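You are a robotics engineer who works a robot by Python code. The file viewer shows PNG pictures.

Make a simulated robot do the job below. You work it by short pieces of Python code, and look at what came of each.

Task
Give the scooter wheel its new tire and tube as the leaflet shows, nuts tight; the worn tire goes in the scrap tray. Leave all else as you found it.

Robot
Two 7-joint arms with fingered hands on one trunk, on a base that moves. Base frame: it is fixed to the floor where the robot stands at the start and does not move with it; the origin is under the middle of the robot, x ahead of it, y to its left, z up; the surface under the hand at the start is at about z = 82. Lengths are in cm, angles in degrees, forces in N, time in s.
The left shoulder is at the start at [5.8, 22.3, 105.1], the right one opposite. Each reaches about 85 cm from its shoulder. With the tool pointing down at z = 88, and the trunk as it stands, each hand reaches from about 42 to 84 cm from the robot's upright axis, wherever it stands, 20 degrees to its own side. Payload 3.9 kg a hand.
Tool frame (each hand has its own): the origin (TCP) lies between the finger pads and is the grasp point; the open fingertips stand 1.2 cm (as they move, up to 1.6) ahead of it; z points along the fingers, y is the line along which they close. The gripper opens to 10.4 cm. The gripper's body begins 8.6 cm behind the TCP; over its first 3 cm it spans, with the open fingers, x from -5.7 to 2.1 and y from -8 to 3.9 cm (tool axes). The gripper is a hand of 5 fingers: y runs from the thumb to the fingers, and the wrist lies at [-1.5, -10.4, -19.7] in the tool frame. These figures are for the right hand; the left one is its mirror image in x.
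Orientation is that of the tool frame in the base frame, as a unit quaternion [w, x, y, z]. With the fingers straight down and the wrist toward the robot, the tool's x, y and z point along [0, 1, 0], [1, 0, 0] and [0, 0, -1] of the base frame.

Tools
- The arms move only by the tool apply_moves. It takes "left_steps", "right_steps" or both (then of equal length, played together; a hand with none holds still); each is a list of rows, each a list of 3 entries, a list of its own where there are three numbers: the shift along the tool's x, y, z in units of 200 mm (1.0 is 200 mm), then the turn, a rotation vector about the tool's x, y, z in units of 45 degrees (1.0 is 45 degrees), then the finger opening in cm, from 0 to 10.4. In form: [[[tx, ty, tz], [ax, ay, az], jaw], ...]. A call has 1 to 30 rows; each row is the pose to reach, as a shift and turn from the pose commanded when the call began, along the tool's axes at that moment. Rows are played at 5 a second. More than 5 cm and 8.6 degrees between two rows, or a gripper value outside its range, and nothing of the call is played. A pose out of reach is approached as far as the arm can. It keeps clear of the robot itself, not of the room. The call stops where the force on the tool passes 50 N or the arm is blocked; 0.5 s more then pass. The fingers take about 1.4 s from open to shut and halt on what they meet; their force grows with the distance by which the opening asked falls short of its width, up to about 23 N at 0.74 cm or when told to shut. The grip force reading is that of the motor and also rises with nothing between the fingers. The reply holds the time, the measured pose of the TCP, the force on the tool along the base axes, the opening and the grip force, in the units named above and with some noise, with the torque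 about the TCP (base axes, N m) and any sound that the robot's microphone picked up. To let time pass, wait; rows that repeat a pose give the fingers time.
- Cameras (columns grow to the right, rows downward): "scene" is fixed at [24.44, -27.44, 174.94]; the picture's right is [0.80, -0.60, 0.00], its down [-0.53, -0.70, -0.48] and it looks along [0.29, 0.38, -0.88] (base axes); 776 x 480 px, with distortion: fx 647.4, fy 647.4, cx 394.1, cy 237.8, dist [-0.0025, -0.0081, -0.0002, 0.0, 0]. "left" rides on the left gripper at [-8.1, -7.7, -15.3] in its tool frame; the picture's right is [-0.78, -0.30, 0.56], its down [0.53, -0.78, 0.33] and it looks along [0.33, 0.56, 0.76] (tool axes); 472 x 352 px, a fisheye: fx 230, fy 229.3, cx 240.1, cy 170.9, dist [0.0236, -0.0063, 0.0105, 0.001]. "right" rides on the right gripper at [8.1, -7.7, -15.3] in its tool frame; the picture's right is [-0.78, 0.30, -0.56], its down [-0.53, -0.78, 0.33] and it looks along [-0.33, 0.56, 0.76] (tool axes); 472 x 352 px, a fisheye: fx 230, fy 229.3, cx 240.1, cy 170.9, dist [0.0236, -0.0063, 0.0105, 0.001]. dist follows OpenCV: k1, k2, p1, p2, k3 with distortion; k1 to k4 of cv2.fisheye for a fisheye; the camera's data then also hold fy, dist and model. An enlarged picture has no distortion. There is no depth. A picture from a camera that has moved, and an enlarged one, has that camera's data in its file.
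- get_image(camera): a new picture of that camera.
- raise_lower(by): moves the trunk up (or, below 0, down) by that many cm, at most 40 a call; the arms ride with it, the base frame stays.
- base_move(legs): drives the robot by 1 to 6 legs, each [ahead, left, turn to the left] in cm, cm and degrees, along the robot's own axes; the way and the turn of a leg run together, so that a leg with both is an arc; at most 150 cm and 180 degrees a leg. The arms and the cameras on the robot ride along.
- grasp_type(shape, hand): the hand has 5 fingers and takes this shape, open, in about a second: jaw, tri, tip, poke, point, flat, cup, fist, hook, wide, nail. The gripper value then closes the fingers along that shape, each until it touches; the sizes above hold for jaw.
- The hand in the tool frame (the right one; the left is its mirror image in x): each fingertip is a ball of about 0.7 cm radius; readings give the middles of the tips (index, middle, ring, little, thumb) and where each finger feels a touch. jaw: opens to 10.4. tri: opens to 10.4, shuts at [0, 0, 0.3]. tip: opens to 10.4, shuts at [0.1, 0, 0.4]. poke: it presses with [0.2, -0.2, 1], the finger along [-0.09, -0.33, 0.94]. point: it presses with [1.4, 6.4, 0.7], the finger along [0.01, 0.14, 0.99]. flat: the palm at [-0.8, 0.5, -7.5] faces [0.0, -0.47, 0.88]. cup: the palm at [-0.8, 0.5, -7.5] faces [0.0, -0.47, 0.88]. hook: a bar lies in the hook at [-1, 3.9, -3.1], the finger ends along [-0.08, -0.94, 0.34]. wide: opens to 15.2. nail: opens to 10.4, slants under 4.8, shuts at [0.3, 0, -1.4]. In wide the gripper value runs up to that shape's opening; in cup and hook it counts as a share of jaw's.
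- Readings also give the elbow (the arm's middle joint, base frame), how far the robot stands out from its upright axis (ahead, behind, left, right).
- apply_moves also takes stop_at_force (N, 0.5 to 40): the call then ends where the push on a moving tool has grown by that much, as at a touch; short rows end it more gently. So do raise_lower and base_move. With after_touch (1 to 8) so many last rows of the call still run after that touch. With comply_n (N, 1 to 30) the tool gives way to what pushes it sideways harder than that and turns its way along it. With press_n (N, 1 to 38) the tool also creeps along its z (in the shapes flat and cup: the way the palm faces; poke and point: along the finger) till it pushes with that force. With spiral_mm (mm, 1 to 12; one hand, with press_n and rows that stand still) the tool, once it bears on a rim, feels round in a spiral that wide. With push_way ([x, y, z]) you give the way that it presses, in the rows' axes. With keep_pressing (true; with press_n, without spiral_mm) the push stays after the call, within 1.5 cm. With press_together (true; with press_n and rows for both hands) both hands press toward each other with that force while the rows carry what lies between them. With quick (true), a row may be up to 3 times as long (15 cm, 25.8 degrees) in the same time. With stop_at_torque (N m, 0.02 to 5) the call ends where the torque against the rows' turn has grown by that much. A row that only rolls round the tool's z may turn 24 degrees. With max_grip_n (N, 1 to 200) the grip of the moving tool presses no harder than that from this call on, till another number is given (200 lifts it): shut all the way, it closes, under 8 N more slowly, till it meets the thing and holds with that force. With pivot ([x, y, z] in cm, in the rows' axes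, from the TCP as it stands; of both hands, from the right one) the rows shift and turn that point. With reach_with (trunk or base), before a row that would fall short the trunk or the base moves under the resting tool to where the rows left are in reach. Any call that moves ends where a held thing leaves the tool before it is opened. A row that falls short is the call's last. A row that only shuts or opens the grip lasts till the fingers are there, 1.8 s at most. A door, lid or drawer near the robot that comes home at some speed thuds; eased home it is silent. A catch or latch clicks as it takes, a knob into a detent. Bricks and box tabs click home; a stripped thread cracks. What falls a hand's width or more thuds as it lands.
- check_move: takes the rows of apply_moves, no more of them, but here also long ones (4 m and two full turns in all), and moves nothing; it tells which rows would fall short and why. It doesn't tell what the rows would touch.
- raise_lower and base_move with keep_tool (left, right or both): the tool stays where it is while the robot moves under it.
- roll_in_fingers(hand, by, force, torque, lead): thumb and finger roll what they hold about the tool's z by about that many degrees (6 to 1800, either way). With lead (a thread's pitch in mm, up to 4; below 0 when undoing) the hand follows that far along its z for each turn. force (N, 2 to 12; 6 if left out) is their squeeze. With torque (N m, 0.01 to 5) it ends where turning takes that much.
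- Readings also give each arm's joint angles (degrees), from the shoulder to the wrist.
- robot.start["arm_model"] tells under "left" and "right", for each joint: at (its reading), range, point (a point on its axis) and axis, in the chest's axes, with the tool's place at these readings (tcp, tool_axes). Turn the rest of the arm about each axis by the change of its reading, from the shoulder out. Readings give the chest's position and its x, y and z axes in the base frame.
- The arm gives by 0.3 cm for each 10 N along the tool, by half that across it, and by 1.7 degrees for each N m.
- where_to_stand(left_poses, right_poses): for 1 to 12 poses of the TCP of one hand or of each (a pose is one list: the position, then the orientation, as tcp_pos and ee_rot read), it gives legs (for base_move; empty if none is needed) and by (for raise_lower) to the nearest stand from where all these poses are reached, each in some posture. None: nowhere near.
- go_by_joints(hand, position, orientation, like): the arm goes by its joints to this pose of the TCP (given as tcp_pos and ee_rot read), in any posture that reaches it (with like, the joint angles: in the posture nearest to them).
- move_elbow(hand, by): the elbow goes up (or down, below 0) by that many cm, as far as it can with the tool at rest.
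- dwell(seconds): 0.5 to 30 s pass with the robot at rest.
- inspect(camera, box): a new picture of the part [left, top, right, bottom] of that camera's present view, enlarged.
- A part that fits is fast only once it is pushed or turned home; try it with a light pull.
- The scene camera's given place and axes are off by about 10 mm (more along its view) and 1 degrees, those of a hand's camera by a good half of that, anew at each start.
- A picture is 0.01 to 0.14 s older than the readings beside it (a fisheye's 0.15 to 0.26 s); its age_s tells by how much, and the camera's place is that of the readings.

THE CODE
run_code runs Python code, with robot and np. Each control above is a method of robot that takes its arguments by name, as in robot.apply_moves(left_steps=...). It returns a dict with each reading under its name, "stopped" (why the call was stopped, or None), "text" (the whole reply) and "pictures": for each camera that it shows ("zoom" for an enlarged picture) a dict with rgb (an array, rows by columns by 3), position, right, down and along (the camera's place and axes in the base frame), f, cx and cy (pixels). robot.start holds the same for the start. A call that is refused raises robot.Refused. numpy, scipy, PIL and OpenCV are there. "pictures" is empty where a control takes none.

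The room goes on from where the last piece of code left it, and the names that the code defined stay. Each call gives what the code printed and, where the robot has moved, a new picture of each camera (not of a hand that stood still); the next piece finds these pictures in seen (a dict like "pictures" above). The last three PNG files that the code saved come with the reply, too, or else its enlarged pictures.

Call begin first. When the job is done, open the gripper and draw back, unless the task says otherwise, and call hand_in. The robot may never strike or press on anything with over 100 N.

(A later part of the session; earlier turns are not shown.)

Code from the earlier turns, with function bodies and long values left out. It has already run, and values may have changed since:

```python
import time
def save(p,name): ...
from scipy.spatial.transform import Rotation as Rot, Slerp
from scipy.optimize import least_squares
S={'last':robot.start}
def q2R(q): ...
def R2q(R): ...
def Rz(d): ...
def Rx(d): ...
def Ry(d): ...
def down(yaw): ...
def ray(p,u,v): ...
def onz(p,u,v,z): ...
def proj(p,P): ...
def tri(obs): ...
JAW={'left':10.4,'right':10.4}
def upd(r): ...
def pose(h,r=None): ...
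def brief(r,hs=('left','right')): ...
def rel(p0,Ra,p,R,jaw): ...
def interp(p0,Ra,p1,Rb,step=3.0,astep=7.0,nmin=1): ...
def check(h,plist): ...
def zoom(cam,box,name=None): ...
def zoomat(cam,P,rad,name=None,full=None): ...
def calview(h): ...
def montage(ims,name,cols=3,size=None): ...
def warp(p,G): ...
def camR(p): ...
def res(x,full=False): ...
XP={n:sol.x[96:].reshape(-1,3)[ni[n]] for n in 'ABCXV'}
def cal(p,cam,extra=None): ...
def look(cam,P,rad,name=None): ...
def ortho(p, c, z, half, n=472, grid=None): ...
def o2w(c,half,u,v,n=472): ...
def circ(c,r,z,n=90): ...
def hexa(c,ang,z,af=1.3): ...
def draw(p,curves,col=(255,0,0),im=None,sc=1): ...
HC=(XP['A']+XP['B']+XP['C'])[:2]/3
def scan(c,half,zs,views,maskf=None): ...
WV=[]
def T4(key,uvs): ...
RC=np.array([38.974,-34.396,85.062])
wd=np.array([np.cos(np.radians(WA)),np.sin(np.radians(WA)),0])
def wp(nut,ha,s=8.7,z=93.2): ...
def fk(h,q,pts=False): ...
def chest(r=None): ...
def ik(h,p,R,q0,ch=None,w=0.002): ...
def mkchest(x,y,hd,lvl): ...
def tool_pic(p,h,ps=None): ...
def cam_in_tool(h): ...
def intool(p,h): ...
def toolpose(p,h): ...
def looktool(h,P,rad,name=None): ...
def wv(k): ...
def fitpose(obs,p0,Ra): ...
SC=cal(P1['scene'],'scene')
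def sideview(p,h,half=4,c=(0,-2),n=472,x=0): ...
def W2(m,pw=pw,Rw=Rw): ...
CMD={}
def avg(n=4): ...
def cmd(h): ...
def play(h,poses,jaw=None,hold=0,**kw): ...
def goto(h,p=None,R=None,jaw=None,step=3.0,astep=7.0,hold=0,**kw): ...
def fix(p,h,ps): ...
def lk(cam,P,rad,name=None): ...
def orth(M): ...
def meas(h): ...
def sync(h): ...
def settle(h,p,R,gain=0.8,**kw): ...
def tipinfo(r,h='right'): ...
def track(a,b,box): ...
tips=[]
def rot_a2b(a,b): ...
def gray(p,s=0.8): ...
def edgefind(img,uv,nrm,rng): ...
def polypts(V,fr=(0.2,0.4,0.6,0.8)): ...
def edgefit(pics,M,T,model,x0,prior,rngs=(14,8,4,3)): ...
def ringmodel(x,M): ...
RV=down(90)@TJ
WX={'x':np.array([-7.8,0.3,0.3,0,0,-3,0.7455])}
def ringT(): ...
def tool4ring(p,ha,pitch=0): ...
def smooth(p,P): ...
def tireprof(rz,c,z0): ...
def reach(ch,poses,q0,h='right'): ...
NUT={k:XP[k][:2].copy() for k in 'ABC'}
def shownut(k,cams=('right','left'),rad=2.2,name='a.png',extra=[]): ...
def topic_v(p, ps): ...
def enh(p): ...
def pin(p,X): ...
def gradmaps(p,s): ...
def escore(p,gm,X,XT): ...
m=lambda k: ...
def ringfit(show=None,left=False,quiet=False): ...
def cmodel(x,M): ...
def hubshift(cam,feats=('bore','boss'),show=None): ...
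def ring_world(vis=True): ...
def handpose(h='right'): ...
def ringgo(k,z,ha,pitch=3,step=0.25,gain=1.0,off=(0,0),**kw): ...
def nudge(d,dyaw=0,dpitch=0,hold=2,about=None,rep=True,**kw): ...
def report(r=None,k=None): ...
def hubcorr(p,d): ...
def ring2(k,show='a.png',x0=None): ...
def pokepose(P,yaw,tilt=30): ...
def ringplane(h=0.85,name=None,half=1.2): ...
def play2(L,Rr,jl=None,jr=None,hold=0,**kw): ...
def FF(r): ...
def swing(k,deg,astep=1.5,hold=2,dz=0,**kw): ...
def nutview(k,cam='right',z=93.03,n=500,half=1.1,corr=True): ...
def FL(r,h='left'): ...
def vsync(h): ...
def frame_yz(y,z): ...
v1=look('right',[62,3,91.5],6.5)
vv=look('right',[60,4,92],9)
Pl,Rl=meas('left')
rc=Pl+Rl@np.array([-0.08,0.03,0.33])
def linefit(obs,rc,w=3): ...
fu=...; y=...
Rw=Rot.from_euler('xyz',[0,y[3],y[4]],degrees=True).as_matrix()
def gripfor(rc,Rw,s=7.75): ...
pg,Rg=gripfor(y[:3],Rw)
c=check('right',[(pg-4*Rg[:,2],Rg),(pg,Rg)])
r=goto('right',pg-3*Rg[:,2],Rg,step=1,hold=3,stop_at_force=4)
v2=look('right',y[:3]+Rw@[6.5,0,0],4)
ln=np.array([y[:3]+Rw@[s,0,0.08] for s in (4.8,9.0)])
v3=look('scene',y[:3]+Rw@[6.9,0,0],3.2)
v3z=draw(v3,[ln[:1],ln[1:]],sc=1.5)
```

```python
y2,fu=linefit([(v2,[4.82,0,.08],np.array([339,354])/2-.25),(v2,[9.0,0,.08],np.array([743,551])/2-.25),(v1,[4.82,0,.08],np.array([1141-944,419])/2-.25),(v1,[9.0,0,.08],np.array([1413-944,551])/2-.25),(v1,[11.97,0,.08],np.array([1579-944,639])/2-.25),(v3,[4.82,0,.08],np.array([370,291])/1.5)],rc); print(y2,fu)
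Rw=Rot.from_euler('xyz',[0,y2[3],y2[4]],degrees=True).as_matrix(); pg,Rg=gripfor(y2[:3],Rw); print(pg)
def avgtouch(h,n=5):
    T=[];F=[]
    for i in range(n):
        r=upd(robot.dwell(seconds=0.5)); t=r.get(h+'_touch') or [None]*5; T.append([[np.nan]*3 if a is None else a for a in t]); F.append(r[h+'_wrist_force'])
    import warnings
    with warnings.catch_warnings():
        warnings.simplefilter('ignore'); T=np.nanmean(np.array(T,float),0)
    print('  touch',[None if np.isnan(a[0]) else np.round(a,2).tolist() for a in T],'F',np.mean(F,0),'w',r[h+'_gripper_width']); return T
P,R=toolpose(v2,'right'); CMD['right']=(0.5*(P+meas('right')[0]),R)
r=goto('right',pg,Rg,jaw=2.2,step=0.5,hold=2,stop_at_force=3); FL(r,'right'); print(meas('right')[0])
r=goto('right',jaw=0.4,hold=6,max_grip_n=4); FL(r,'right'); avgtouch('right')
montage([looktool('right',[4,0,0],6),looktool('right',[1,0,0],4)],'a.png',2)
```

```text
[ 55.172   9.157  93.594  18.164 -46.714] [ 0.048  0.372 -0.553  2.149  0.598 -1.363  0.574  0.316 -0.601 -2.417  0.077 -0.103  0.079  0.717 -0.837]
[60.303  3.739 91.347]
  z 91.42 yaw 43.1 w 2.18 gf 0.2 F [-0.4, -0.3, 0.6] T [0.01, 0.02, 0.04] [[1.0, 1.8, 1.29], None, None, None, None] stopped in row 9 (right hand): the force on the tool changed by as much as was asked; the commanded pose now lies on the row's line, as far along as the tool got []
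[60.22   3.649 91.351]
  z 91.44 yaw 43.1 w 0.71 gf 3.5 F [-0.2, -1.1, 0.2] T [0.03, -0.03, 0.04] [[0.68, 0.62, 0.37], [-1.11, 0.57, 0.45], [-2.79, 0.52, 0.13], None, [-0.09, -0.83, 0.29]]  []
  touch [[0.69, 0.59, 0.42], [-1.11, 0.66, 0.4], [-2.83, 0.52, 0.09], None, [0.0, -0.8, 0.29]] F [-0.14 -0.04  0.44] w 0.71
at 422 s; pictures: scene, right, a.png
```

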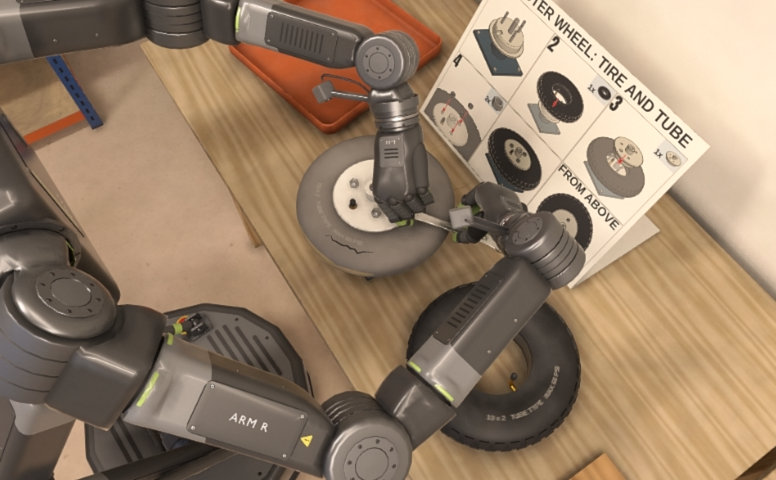

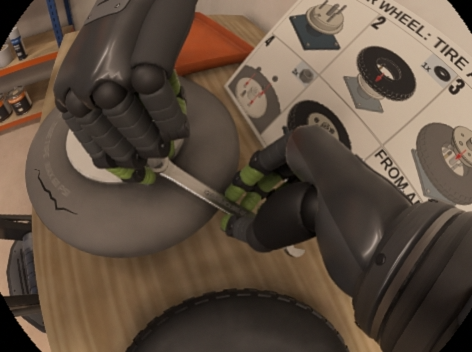

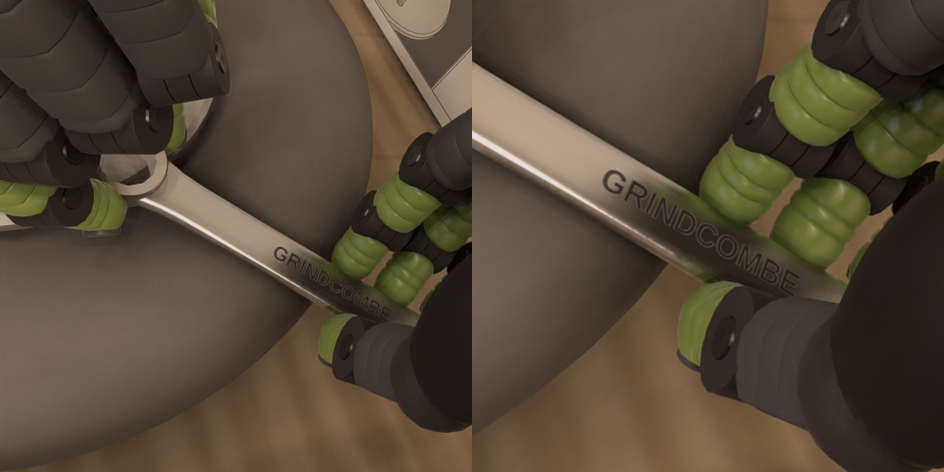

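```python
r=goto('right',jaw=1.5,hold=2)
p,R=cmd('right'); r=goto('right',p+0.09*R[:,2],R,hold=2); FL(r,'right')
r=goto('right',jaw=0.4,hold=5,max_grip_n=4); avgtouch('right',4)
r=goto('right',jaw=0,hold=2,max_grip_n=10); avgtouch('right',4)
i0=looktool('right',[4,0,0],6)
r=goto('left',jaw=3.0,hold=3); FL(r); avgtouch('right',3)
i1=looktool('right',[4,0,0],6)
p,R=cmd('left'); r=goto('left',p-3*R[:,2],R,step=1,hold=1); avgtouch('right',3)
i2=looktool('right',[4,0,0],6)
montage([i0,i1,i2],'a.png')
```

```text
z 91.57 yaw 43.0 w 1.34 gf 0.1 F [1.9, -0.8, 2.0] T [0.05, 0.0, -0.06] [[0.97, 1.58, 1.22], None, None, None, None]  []
  touch [[0.93, 1.11, 0.93], [-1.1, 0.6, 0.28], [-2.72, 0.55, 0.13], None, [0.03, -0.7, 0.32]] F [ 1.575 -1.925  1.85 ] w 1.12
  touch [[0.71, 0.79, 0.6], [-1.1, 0.68, 0.3], [-2.77, 0.71, 0.14], None, [0.01, -0.69, 0.2]] F [ 0.    -0.775  1.05 ] w 1.16
  z 93.93 yaw -139.1 w 3.01 gf 0.0 F [0.2, -0.3, -0.6] T [-0.02, 0.02, -0.03] None  []
  touch [[0.74, 0.92, 0.63], [-1.11, 0.61, 0.29], [-2.81, 0.6, 0.01], None, [0.0, -0.7, 0.27]] F [ 0.133 -1.833  0.7  ] w 1.01
  touch [[0.74, 0.98, 0.65], [-1.07, 0.77, 0.3], [-2.83, 0.62, -0.03], None, [-0.11, -0.59, 0.3]] F [ 0.    -1.233  1.633] w 1.1
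at 438 s; pictures: scene, right, left, a.png
```

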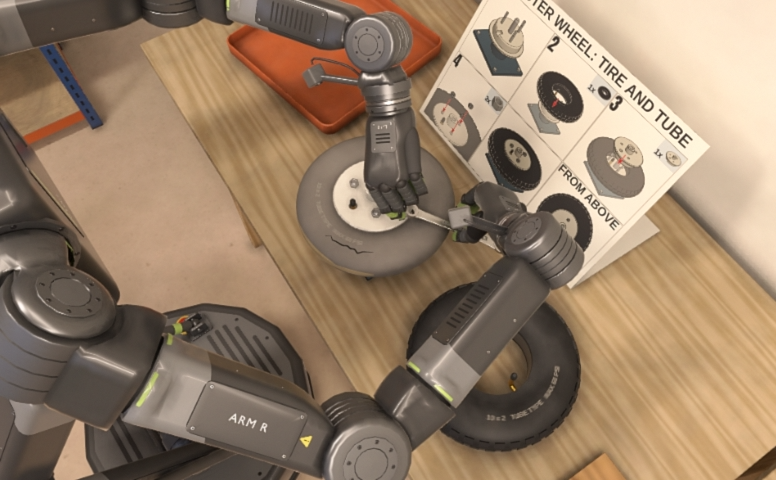

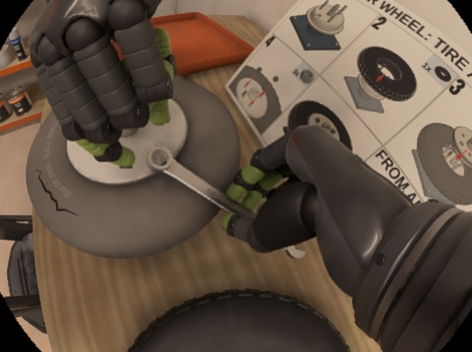

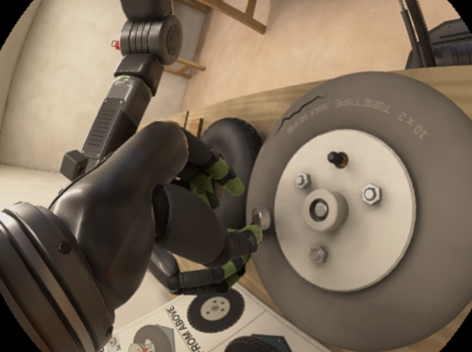

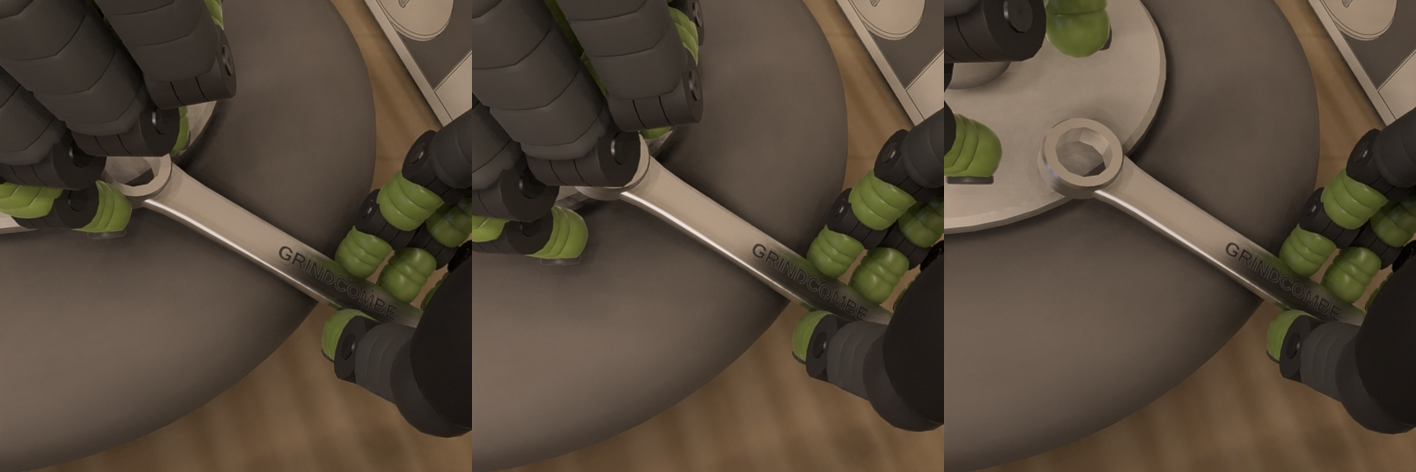

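```python
p,R=cmd('left'); r=goto('left',[50,22,104],R,step=2)
p,R=cmd('right'); r=goto('right',p+0.4*Rw[:,0]-0.8*R[:,2],R,step=0.2,hold=2); avgtouch('right',2)
WX['x']=np.array([-7.7,0.45,0.3,0,0,-3.5,0.7455]); ringfit()
r=goto('right',*tool4ring([54,5,96],-47,0),step=0.6,astep=2.5,hold=1); avgtouch('right',2); ringfit('a.png')
```

```text
touch [[0.76, 0.84, 0.42], [-1.08, 0.71, 0.3], [-2.8, 0.6, -0.04], None, [-0.08, -0.56, 0.33]] F [-0.25  0.2  -0.5 ] w 0.97
ring in hand [-7.701  0.66   0.304  0.612  1.073 -0.991] err 0.34 score 0.75 shank mid at grip [-0.014  0.533 -0.44 ] 
  touch [[0.6, 0.85, 0.42], [-1.01, 0.72, 0.29], [-2.79, 0.57, 0.02], None, [-0.1, -0.57, 0.31]] F [ 0.25 -0.1  -1.  ] w 0.98
ring in hand [-7.711  0.648  0.329  0.184  1.59  -1.105] err 0.45 score 0.78 shank mid at grip [-0.021  0.501 -0.485]
at 446 s; pictures: scene, right, left, a.png
```

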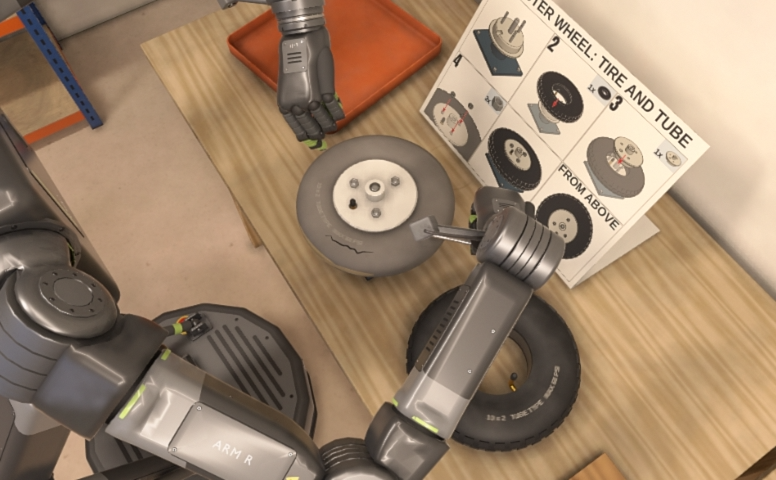

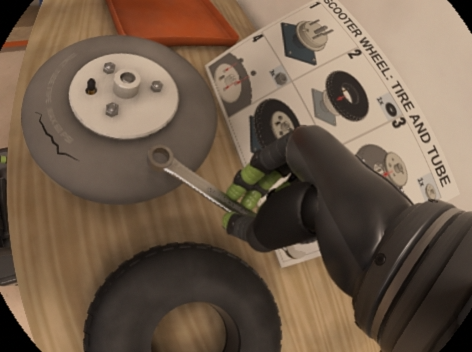

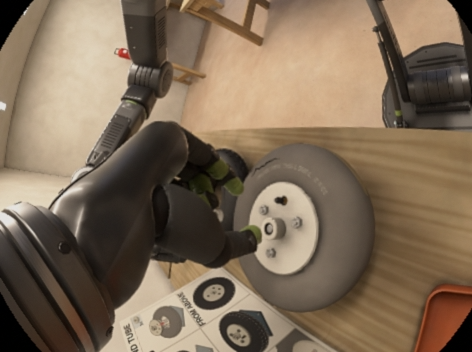

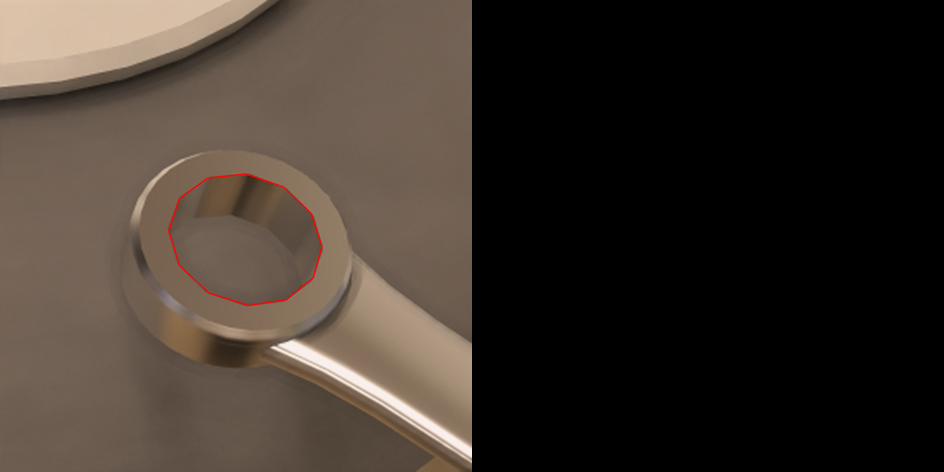

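```python
def fixyaw(r=None):
    T=[]
    t=S['last'].get('right_touch')
    yg=0.0 if not t or t[0] is None or t[4] is None else 0.5*((t[0][1]*0.63+(t[1] or t[0])[1]*0.37)+t[4][1])
    WX['yg']=0.5*WX.get('yg',yg)+0.5*yg
    WX['x'][5]=np.degrees(np.arctan2(WX['yg']-WX['x'][1],-WX['x'][0]))
_ringfit=ringfit
def ringfit(*a,**k):
    x=_ringfit(*a,**k); fixyaw(); return x
fixyaw(); print(WX['x'])
r=goto('left',[50,40,110],down(-70)); r=goto('left',[50,54,114],down(0))
r=goto('right',*tool4ring([47.8,-4.2,96],-4.4,0),step=1,astep=3,hold=1); FL(r,'right')
r=upd(robot.base_move(legs=[[-10,-30,0]])); print(r['robot x, y, heading'],r['stopped']); sync('left'); sync('right')
ringfit()
RH=RC-wd*0.9   # ring a little nearer, so that the fingers fit between the blocks
r=goto('right',*tool4ring([RH[0],RH[1],87],-4.4,0),step=1,astep=3,hold=2); FL(r,'right'); ringfit()
print(ring_world(False),RH)
a=look('right',[44,-35,84],8); save({'rgb':ortho(a,[44,-34.5],84.25,8,700)},'a.png')
P,R=meas('right'); print(P+np.mean(tips,0)@R.T)
```

```text
[-7.711  0.648  0.329  0.184  1.59  -3.838  0.745]
  z 95.91 yaw 89.4 w 1.03 gf 10.0 F [-0.5, 0.2, -0.5] T [0.01, 0.02, -0.01] [[0.72, 0.83, 0.39], [-1.12, 0.6, 0.34], [-2.68, 0.49, -0.11], None, [0.02, -0.54, 0.29]]  []
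[-0.25, -0.44, -0.3] None
ring in hand [-7.742  0.536  0.42   0.395  1.71  -1.668] err 0.21 score 0.95 shank mid at grip [-0.025  0.315 -0.411] 
  z 86.79 yaw 88.8 w 1.04 gf 10.0 F [0.1, 0.5, -0.6] T [0.0, -0.06, 0.03] [[0.69, 0.82, 0.39], [-0.99, 0.58, 0.25], [-2.7, 0.53, -0.01], None, [-0.01, -0.6, 0.27]]  []
ring in hand [-7.734  0.701  0.349  1.126  0.956 -3.138] err 0.23 score 0.95 shank mid at grip [-0.022  0.29  -0.379] 
(array([ 38.137, -34.041,  86.793]), -5.8, 1.0, 1.0) [ 38.077 -34.327  85.062]
[[ 45.23  -33.732  86.391]
 [ 46.976 -33.702  86.262]
 [ 48.571 -33.683  86.52 ]
 [ 50.21  -33.517  87.584]
 [ 45.817 -36.179  86.369]]
at 461 s; pictures: scene, right, left, a.png
```

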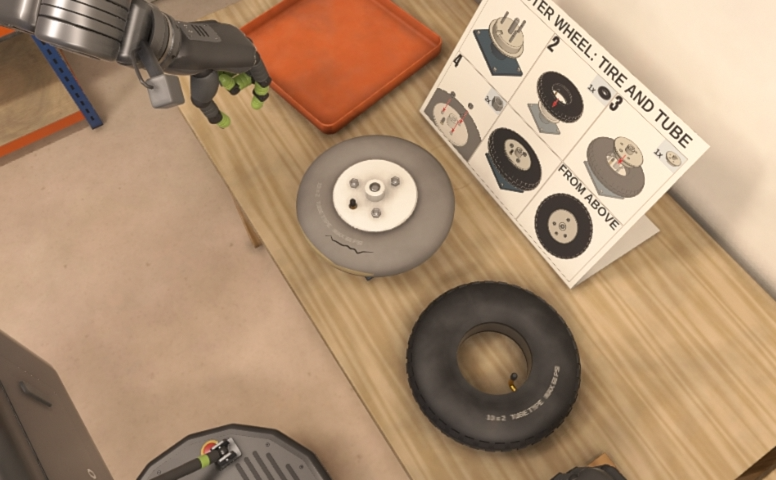

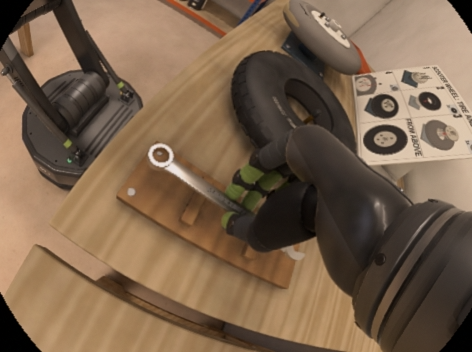

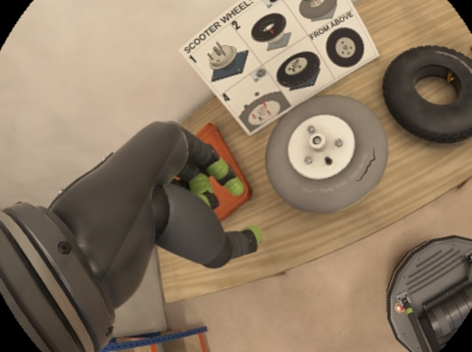

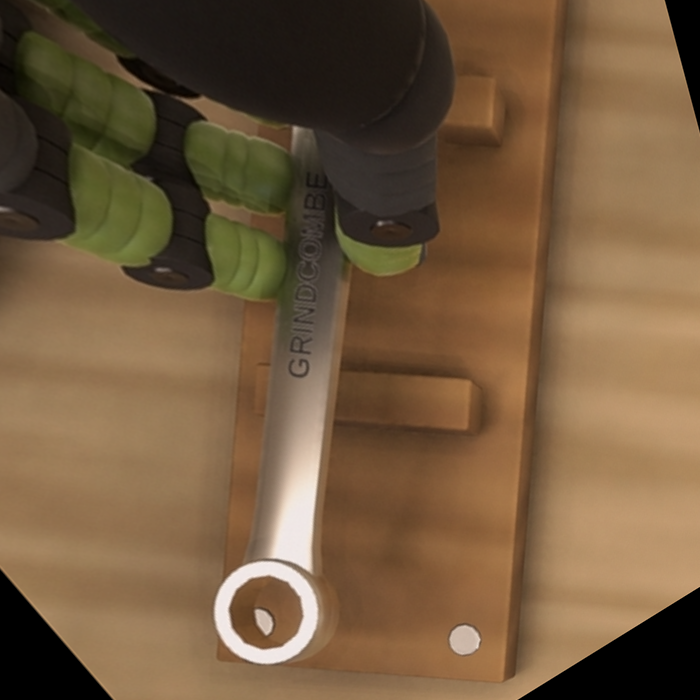

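```python
RH=RC-wd*1.2
r=goto('right',*tool4ring([RH[0],RH[1],85.6],-4.4,0),step=0.5,hold=1)
r=goto('right',*tool4ring([RH[0],RH[1],85.0],-4.4,0),step=0.15,hold=1,stop_at_force=2); FL(r,'right')
r=goto('right',jaw=2.2,hold=3); FL(r,'right'); WPUT=meas('right')
p,R=cmd('right'); r=goto('right',p+[0,0,3],R,step=0.7)
r=goto('right',[47,-37.5,93],down(85.6),jaw=6,hold=2)
A=look('right',[46,-35,84.5],11); save({'rgb':ortho(A,[46,-34.5],84.67,10,600)},'a.png')
```

```text
z 84.66 yaw 90.2 w 1.06 gf 9.2 F [-0.5, -0.3, -1.2] T [0.0, 0.0, -0.01] [[0.63, 0.84, 0.41], [-1.02, 0.6, 0.24], [-2.81, 0.52, 0.05], None, [0.05, -0.77, 0.3]]  []
  z 84.67 yaw 90.2 w 2.12 gf 0.1 F [-0.1, 0.3, 0.4] T [0.02, 0.01, 0.02] None  []
at 467 s; pictures: scene, right, a.png
```

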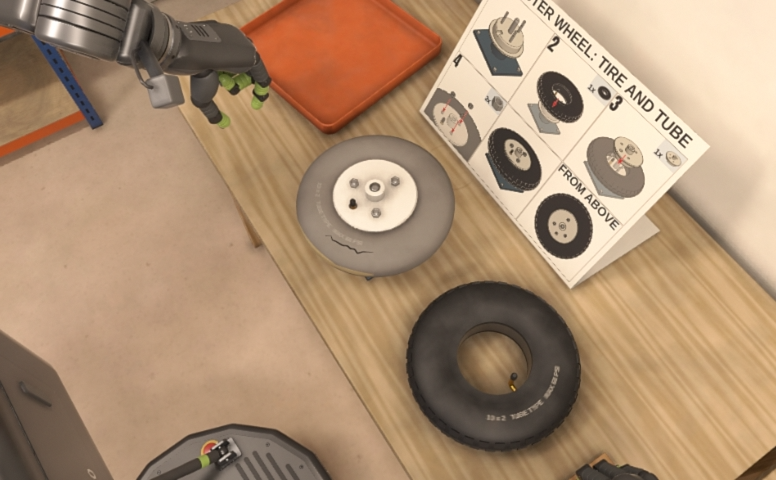

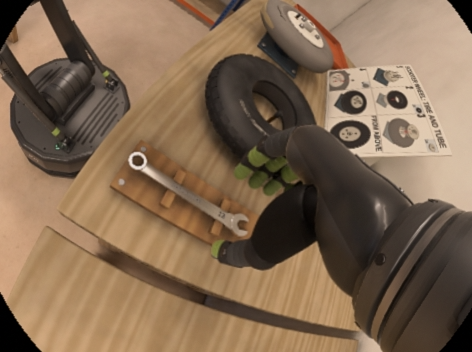

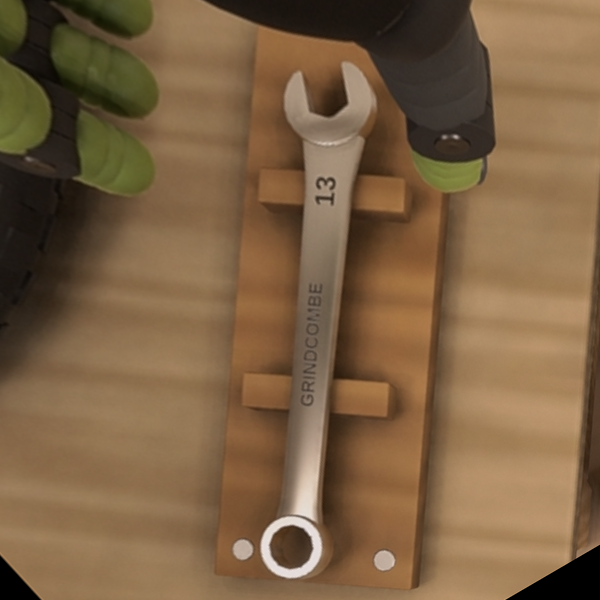

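```python
for n,uv in dict(t1=(330,128),t2=(442,41),t3=(229,40)).items(): print(n,onz(SC,*uv,84.3))
r=goto('right',[46,-33,106],down(30),jaw=3)
r=goto('left',[42,26,108],down(0))
r=upd(robot.base_move(legs=[[8,12,0]])); print(r['robot x, y, heading'],r['stopped']); sync('left'); sync('right')
r=upd(robot.grasp_type(shape='nail',hand='left')); JAW['left']=10.4
r=goto('left',jaw=2.3,hold=4); print(r['left_fingertips'],r['left_gripper_width'])
NM=np.array([-0.3,0,-1.4])
def nailpose(xy,z,yaw):
    R=down(yaw); return np.array([xy[0],xy[1],z])-R@NM,R
for k,yw in (('C',30),('B',-40),('A',-94)):
    print(k,robot.check_move(left_steps=[rel(*cmd('left'),*nailpose(NUT[k],93.2,yw),2.3)])['text'].split('\n')[0])
r=goto('right',[58,-8,103],down(25)); 
r=goto('left',*nailpose(NUT['C'],100,30)); r=goto('left',*nailpose(NUT['C'],95.2,30),step=1.2,hold=3); brief(r); print(r['left_fingertips'])
print(hubshift('left',('bore',))[:2])
montage([look('left',[*NUT['C'],93.5],5),look('right',[*NUT['C'],93.5],5)],'a.png',2)
```

```text
t1 [58.287 35.553 84.3  ]
t2 [87.117 39.537 84.3  ]
t3 [54.996 64.679 84.3  ]
[8.17, 12.1, -0.1] None
[[-0.25, 1.82, -1.43], [0.89, -0.32, -4.68], [2.56, -0.7, -5.49], [3.54, -0.85, -6.21], [-0.17, -1.83, -1.48]] 2.34
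C every row is in reach
B every row is in reach
A every row is in reach
left pos [51.83 19.14 93.75] z [-0.007  0.004 -1.   ] yaw 29.9 F [-0.5, 0.3, 0.7] T [0.0, 0.0, 0.0] w 2.34 gf 0.0 J [93.0, 22.2, -104.6, 112.9, 55.0, -96.7, 122.9]
right pos [ 58.    -8.31 103.07] z [-0.004 -0.002 -1.   ] yaw 24.7 F [-0.2, 0.7, 0.3] T [-0.04, -0.01, 0.0] w 3.01 gf 0.0 J [55.3, 42.4, -35.7, 109.0, 57.3, -88.6, 19.6]
t 481.8 stopped None []
[[-0.25, 1.82, -1.43], [0.89, -0.32, -4.68], [2.56, -0.7, -5.49], [3.54, -0.85, -6.21], [-0.17, -1.83, -1.48]]
(array([ 0.054, -0.05 ,  0.   ]), np.float64(0.8131671603328012))
at 482 s; pictures: scene, right, left, a.png
```

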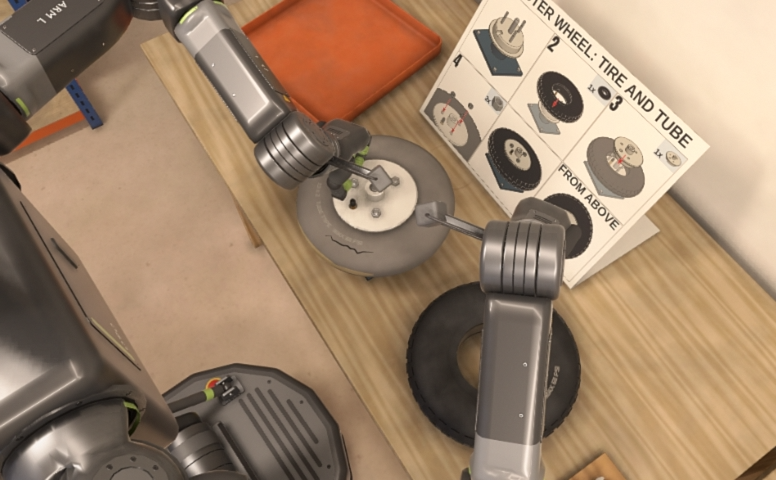

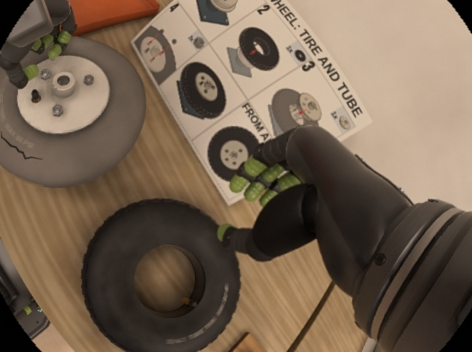

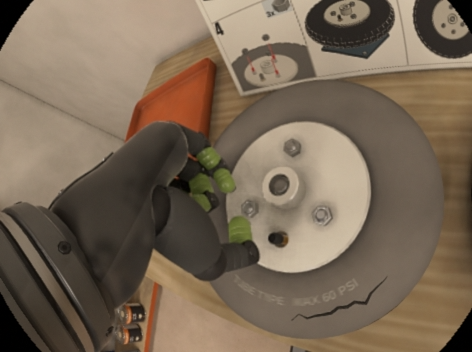

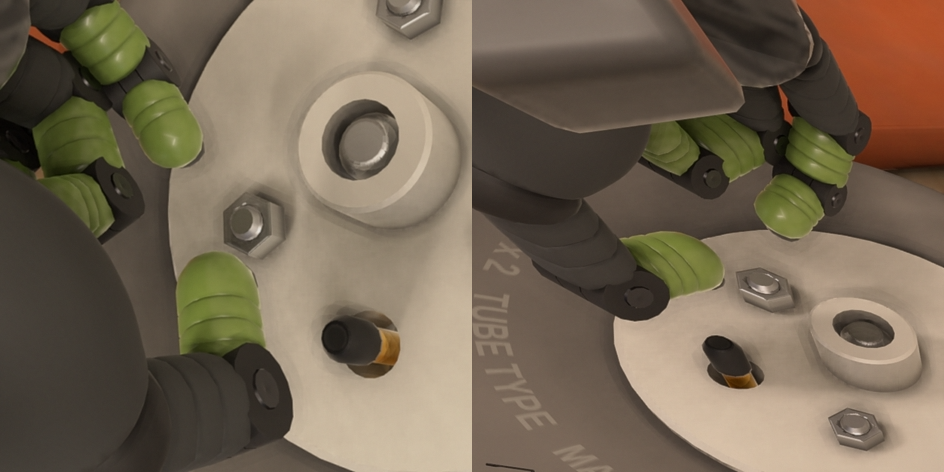

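```python
NM=np.array([-0.27,0,-1.43])
def vgoto(h,p,R,**kw):
    vsync(h); return goto(h,p,R,**kw)
r=goto('left',*nailpose(NUT['C'],94.8,15),hold=2)
r=vgoto('left',*nailpose(NUT['C'],93.7,15),step=0.4,hold=1)
r=goto('left',*nailpose(NUT['C'],92.9,15),step=0.1,hold=1,stop_at_force=2.5); FL(r); print(handpose('left')[0]+meas('left')[1]@NM)
r=goto('left',jaw=0,hold=4,max_grip_n=5,press_n=3); FL(r); print(r['left_fingertips'])
i0=look('left',[*NUT['C'],93.0],2.5); i1=look('right',[*NUT['C'],93.0],3)
montage([i0,i1],'a.png',2)
```

```text
z 91.60 yaw 14.8 w 2.31 gf 0.1 F [0.2, 0.2, 1.5] T [-0.01, -0.03, 0.01] [[-0.61, 1.39, -0.67], None, None, None, None] stopped in row 9 (left hand): the force on the tool changed by as much as was asked; the commanded pose now lies on the row's line, as far along as the tool got []
[52.097 18.842 93.124]
  z 91.60 yaw 14.9 w 1.13 gf 5.2 F [0.8, 1.9, 3.6] T [-0.01, -0.02, -0.02] [[-0.39, 0.92, -1.02], None, None, None, [-0.22, -0.77, -1.27]]  []
[[-0.4, 1.2, -1.44], [0.87, -0.35, -5.65], [2.45, -0.66, -6.31], [3.57, -0.75, -6.84], [-0.42, -1.4, -1.61]]
at 488 s; pictures: scene, left, a.png
```

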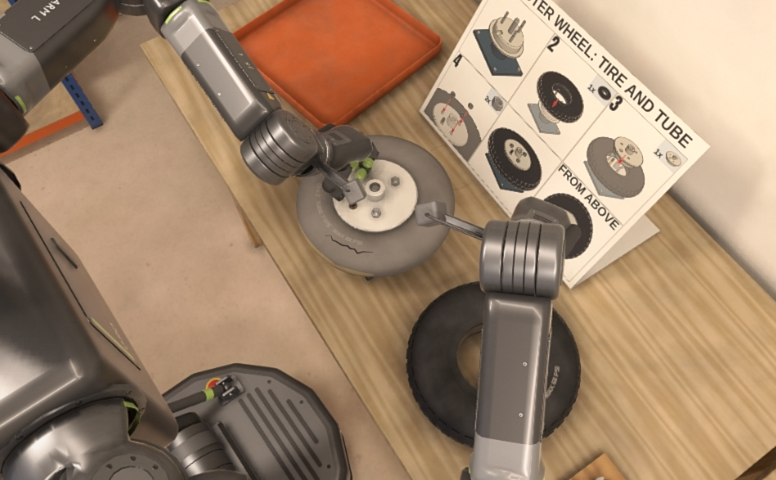

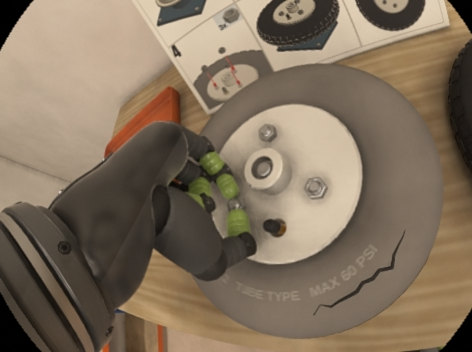

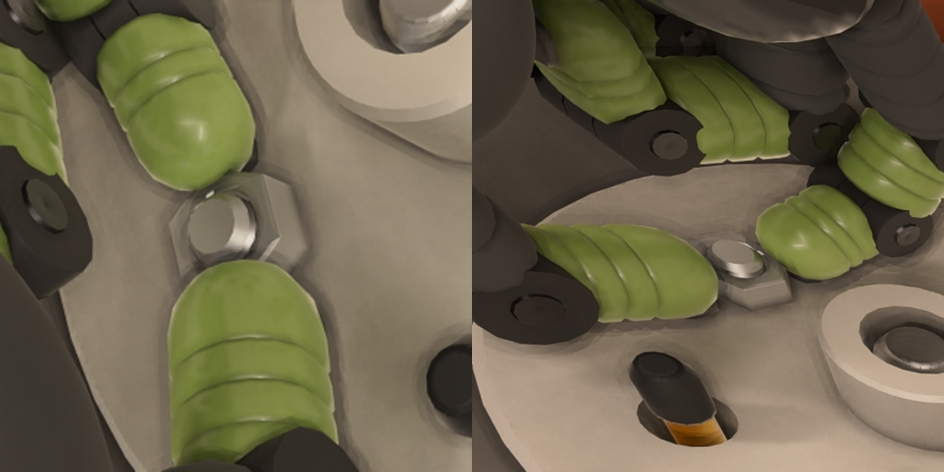

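```python
def roll(h,by,**kw):
    r=upd(robot.roll_in_fingers(hand=h,by=by,**kw)); CMD[h]=None
    known=set(robot.start.keys())
    print([l for l in r['text'].split('\n') if not l.startswith(('left_','right_','trunk','robot x','stands','chest','time','left joints','right joints'))],r['time']); FL(r,h)
    return r
r=roll('left',-360,lead=-1.25,force=5)
montage([look('left',[*NUT['C'],93.0],2.5),look('right',[*NUT['C'],93.0],2.5)],'a.png',2)
```

```text
['fingers rolled: -91.0', 'strokes: 3', 'stopped: the grip shut on nothing'] 517.4
  z 92.51 yaw 77.1 w 0.01 gf 5.2 F [0.2, 0.1, -0.2] T [-0.01, 0.03, -0.04] None the grip shut on nothing []
at 517 s; pictures: scene, left, a.png
```

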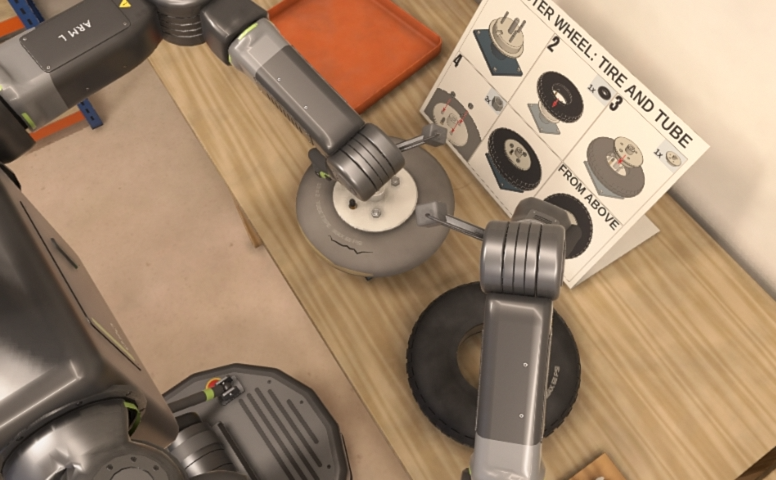

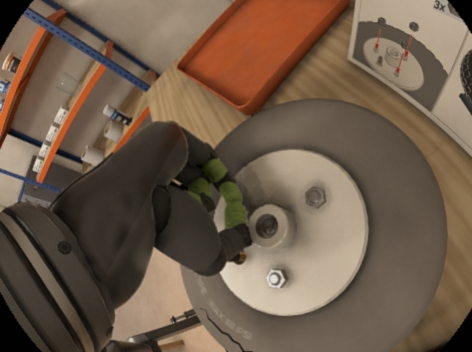

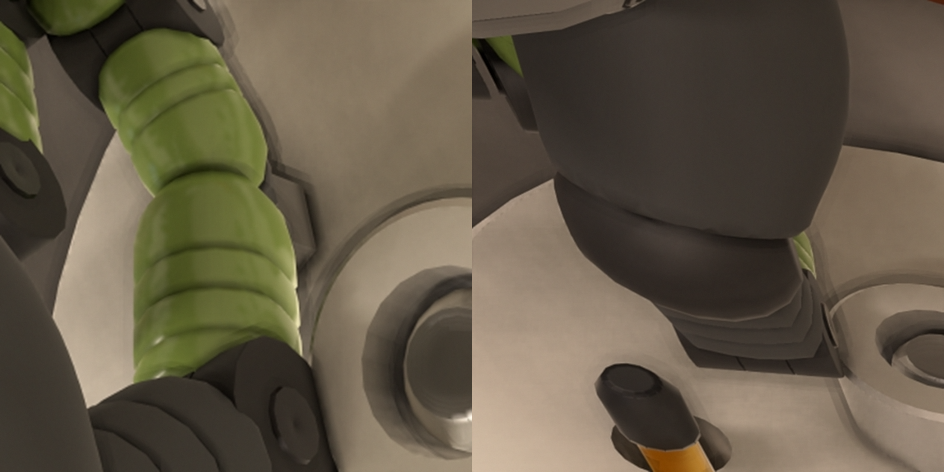

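```python
p,R=sync('left'); JAW['left']=0
r=goto('left',p+[0,0,5],R,step=1); r=goto('left',[50,24,101],down(0),hold=2)
r=upd(robot.grasp_type(shape='tip',hand='left')); JAW['left']=10.4
a=look('left',[*HC,93],6.5); b=look('right',[*HC,93],6.5)
montage([draw(p,[XP['V'][None],np.array([[*NUT['C'],93.1]])],sc=1.5) for p in (a,b)],'a.png',2)
```

```text
at 524 s; pictures: scene, left, a.png
```

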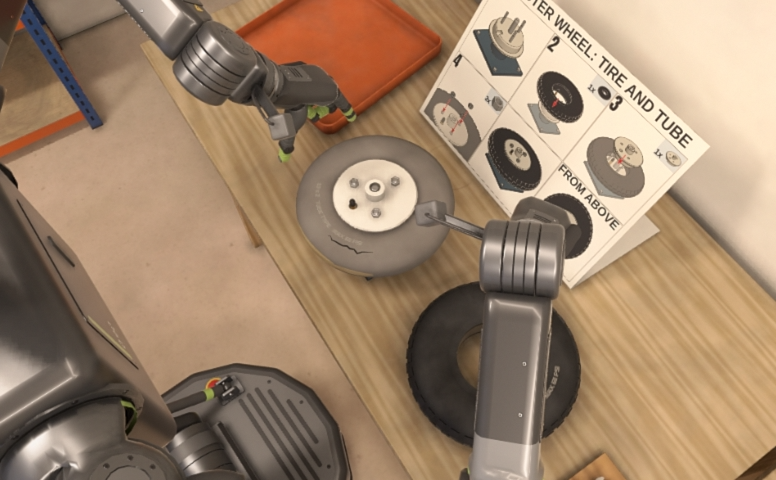

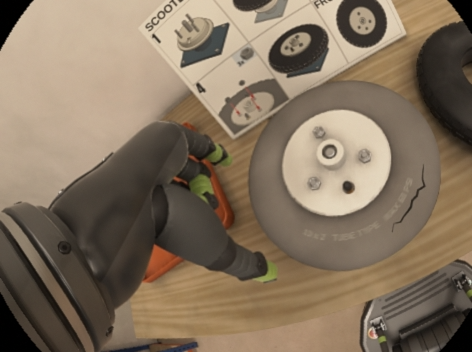

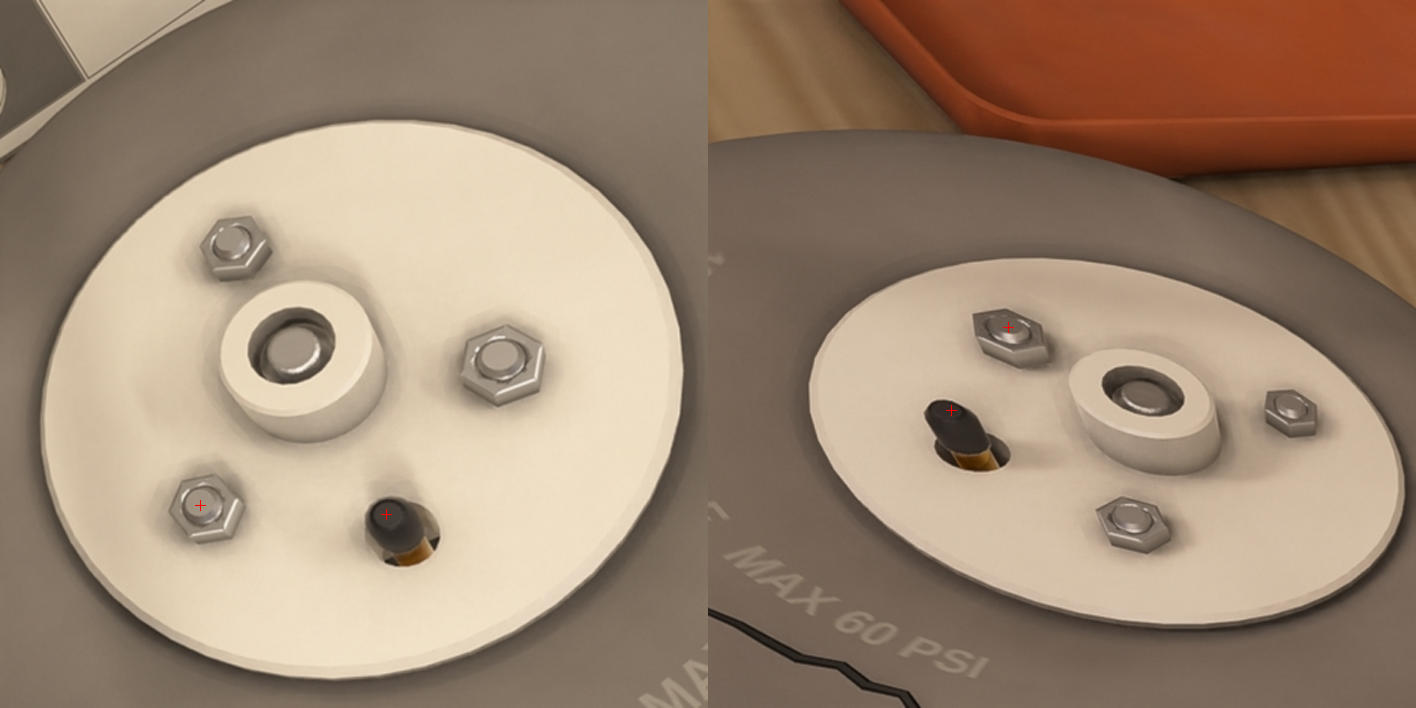

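```python
def nutedges(c,ang,ztop,campos,h=0.62):
    V=hexa(c,ang,ztop-0.04); Vb=hexa(c,ang,ztop-h+0.03); P=[];T=[]
    d=np.array(campos[:2])-np.array(c[:2]); vis=[]
    for i in range(6):
        n=(V[i,:2]+V[i+1,:2])/2-np.array(c[:2]); front=n@d/np.linalg.norm(n)>0.65
        vis.append(front)
        for f in (0.15,0.32,0.5,0.68,0.85):
            P.append(V[i]+(V[i+1]-V[i])*f); T.append(V[i+1]-V[i])
            if front: P.append(Vb[i]+(Vb[i+1]-Vb[i])*f); T.append(Vb[i+1]-Vb[i])
    for i in range(6):
        if vis[i] or vis[i-1]:
            for f in (0.3,0.7): P.append(V[i]+(Vb[i]-V[i])*f); T.append([0,0,1])
    return np.array(P),np.array(T,float)
def nutfit(k,cam='left',zr=(92.9,94.0),pic=None,corr=True,c=None):
    c=NUT[k] if c is None else c
    if pic is None:
        d=np.zeros(3)
        if corr:
            d,s,_=hubshift(cam,('bore',))
            if s<0.4: d=np.zeros(3); print('no hub')
        pic=hubcorr(look(cam,[*c,np.mean(zr)-0.3],1.8),d)
    gm=gradmaps(pic,1.5); best=(-9,); zs=np.arange(zr[0],zr[1],0.02); off=np.stack([0*zs,0*zs,zs-zs[0]],1)[:,None,:]
    for a in np.arange(-30,30,2.):
        P,T=nutedges(c,a,zs[0],pic['position']); sc=escore(pic,gm,P+off,P+0.01*T+off); i=sc.argmax()
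        if sc[i]>best[0]: best=(sc[i],a,zs[i])
    s,a,z=best; print('  nut',k,'angle %.0f ztop %.2f score %.2f'%(a,z,s))
    WX['nutim']=draw(pic,[hexa(c,a,z-0.04),hexa(c,a,z-0.59)]); return a,z,s
TM=np.array([-0.05,-0.05,0])
def tippose(xy,z,yaw): R=down(yaw); return np.array([xy[0],xy[1],z])-R@TM,R
def rows_call(h,items,**kw):
    # items: (p,R,jaw)
    p0,Ra=cmd(h); r=upd(getattr(robot,'apply_moves')(**{h+'_steps':[rel(p0,Ra,p,R,j) for p,R,j in items]},**kw))
    JAW[h]=items[-1][2]; CMD[h]=None if (r['stopped'] or 'short' in r['text'] or 'press_n' in kw) else (np.array(items[-1][0],float),items[-1][1])
    if 'short' in r['text']: print('SHORT',[l for l in r['text'].split('\n') if 'short' in l])
    return r
def stroke(h,p,y0,y1,jo=1.9,jc=0.6,force=4,rep=True,back=True,dz=0):
    n=int(np.ceil(abs(y1-y0)/20)); ys=[y0+(y1-y0)*(i+1)/n for i in range(n)]
    it=[(p,down(y0),jc)]*2+[(p,down(y),jc) for y in ys]+[(p,down(y1),jc)]
    r=rows_call(h,it,max_grip_n=force)
    if rep: FL(r,h)
    if r['stopped'] or not back: return r
    it=[(p,down(y1),jo)]*2+[(p,down(y),jo) for y in ys[::-1][1:]+[y0]]+[(p,down(y0),jo)]
    return rows_call(h,it)
r=goto('left',[*NUT['C'],98],down(-20),jaw=1.9,hold=3); r=goto('left',[*NUT['C'],95],down(-20),step=1,hold=2)
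nutfit('C'); ims=[WX['nutim']]
pC=np.r_[NUT['C'],93.7]
r=vgoto('left',pC,down(-20),step=0.2,hold=2,stop_at_force=3); FL(r)
for i in range(2):
    r=stroke('left',pC,-20,60); nutfit('C'); ims.append(WX['nutim'])
montage(ims,'a.png')
```

```text
nut C angle 6 ztop 93.20 score 0.58
  z 93.76 yaw -20.0 w 1.82 gf 0.1 F [-0.8, -0.1, 1.3] T [0.01, -0.03, -0.01] [[-0.22, 1.9, 1.22], None, None, None, None]  []
  z 93.85 yaw 60.2 w 1.13 gf 4.6 F [1.3, 0.2, 6.2] T [0.01, -0.04, -0.02] [[-0.07, 0.58, 0.8], None, None, None, [-0.04, -0.66, 0.78]]  []
  nut C angle -12 ztop 93.14 score 0.61
  z 93.84 yaw 60.1 w 0.94 gf 3.5 F [2.0, 1.2, 6.5] T [0.02, -0.02, 0.01] [[-0.08, 0.58, 0.78], None, None, None, [-0.05, -0.7, 0.86]]  []
  nut C angle 22 ztop 93.16 score 0.62
at 539 s; pictures: scene, left, a.png
```

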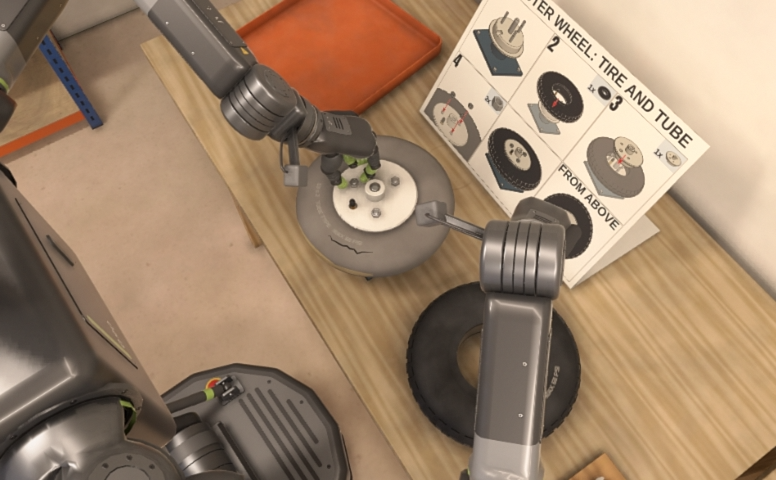

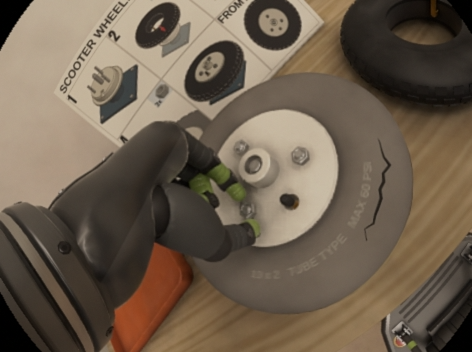

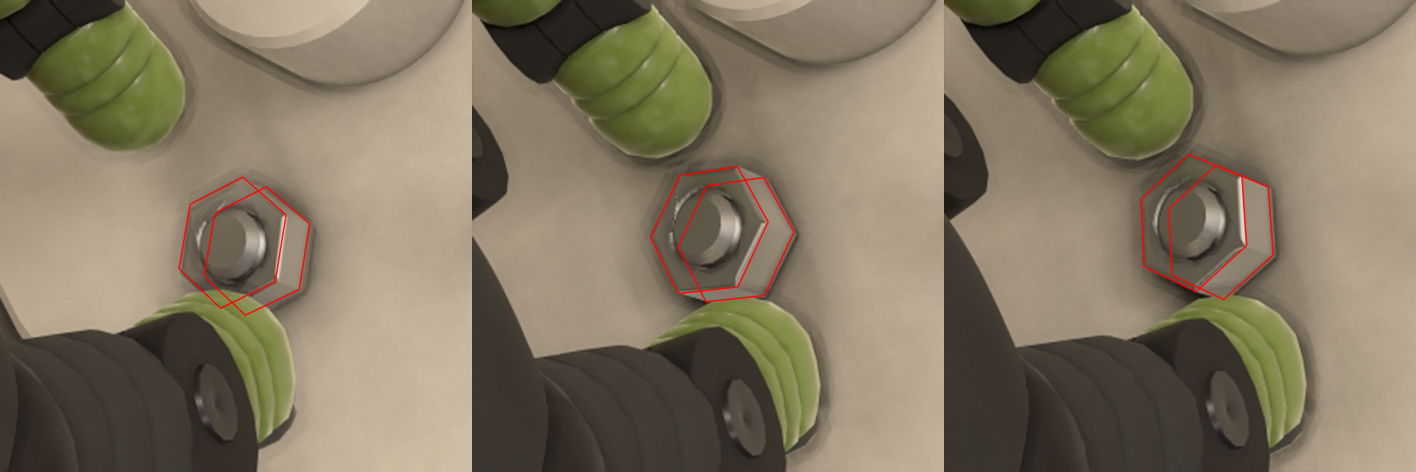

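```python
pC=np.r_[NUT['C'],93.74]; ims=[]
t0=time.time()
for i in range(8):
    r=stroke('left',pC,-20,60,rep=(i%2==1))
    if r['stopped']: print(r['stopped']); break
    if i%2==1: nutfit('C'); ims.append(WX['nutim'])
print(time.time()-t0)
montage(ims,'a.png',4)
```

```text
z 94.00 yaw 60.3 w 0.65 gf 3.9 F [1.1, 0.3, 7.0] T [0.01, -0.03, -0.03] [[-0.12, 0.6, 0.82], None, None, None, [0.1, -0.64, 0.83]]  []
  nut C angle 12 ztop 93.20 score 0.65
  z 93.79 yaw 60.0 w 0.97 gf 2.7 F [-0.3, 0.4, 3.9] T [0.02, 0.01, 0.02] [[0.05, 0.62, 0.56], None, None, None, [-0.05, -0.72, 0.67]]  []
  nut C angle 28 ztop 93.16 score 0.56
  z 94.01 yaw 60.5 w 0.59 gf 2.2 F [0.2, -0.7, 7.9] T [0.01, 0.0, 0.0] [[-0.16, 0.74, 0.69], None, None, None, [0.0, -0.54, 0.82]]  []
  nut C angle 0 ztop 93.20 score 0.57
  z 93.88 yaw 60.0 w 1.19 gf 3.9 F [1.3, -0.8, 5.8] T [0.02, 0.03, 0.0] [[-0.09, 0.7, 0.67], None, None, None, [0.04, -0.69, 0.63]]  []
  nut C angle 6 ztop 93.26 score 0.63
109.14077615737915
at 582 s; pictures: scene, a.png
```

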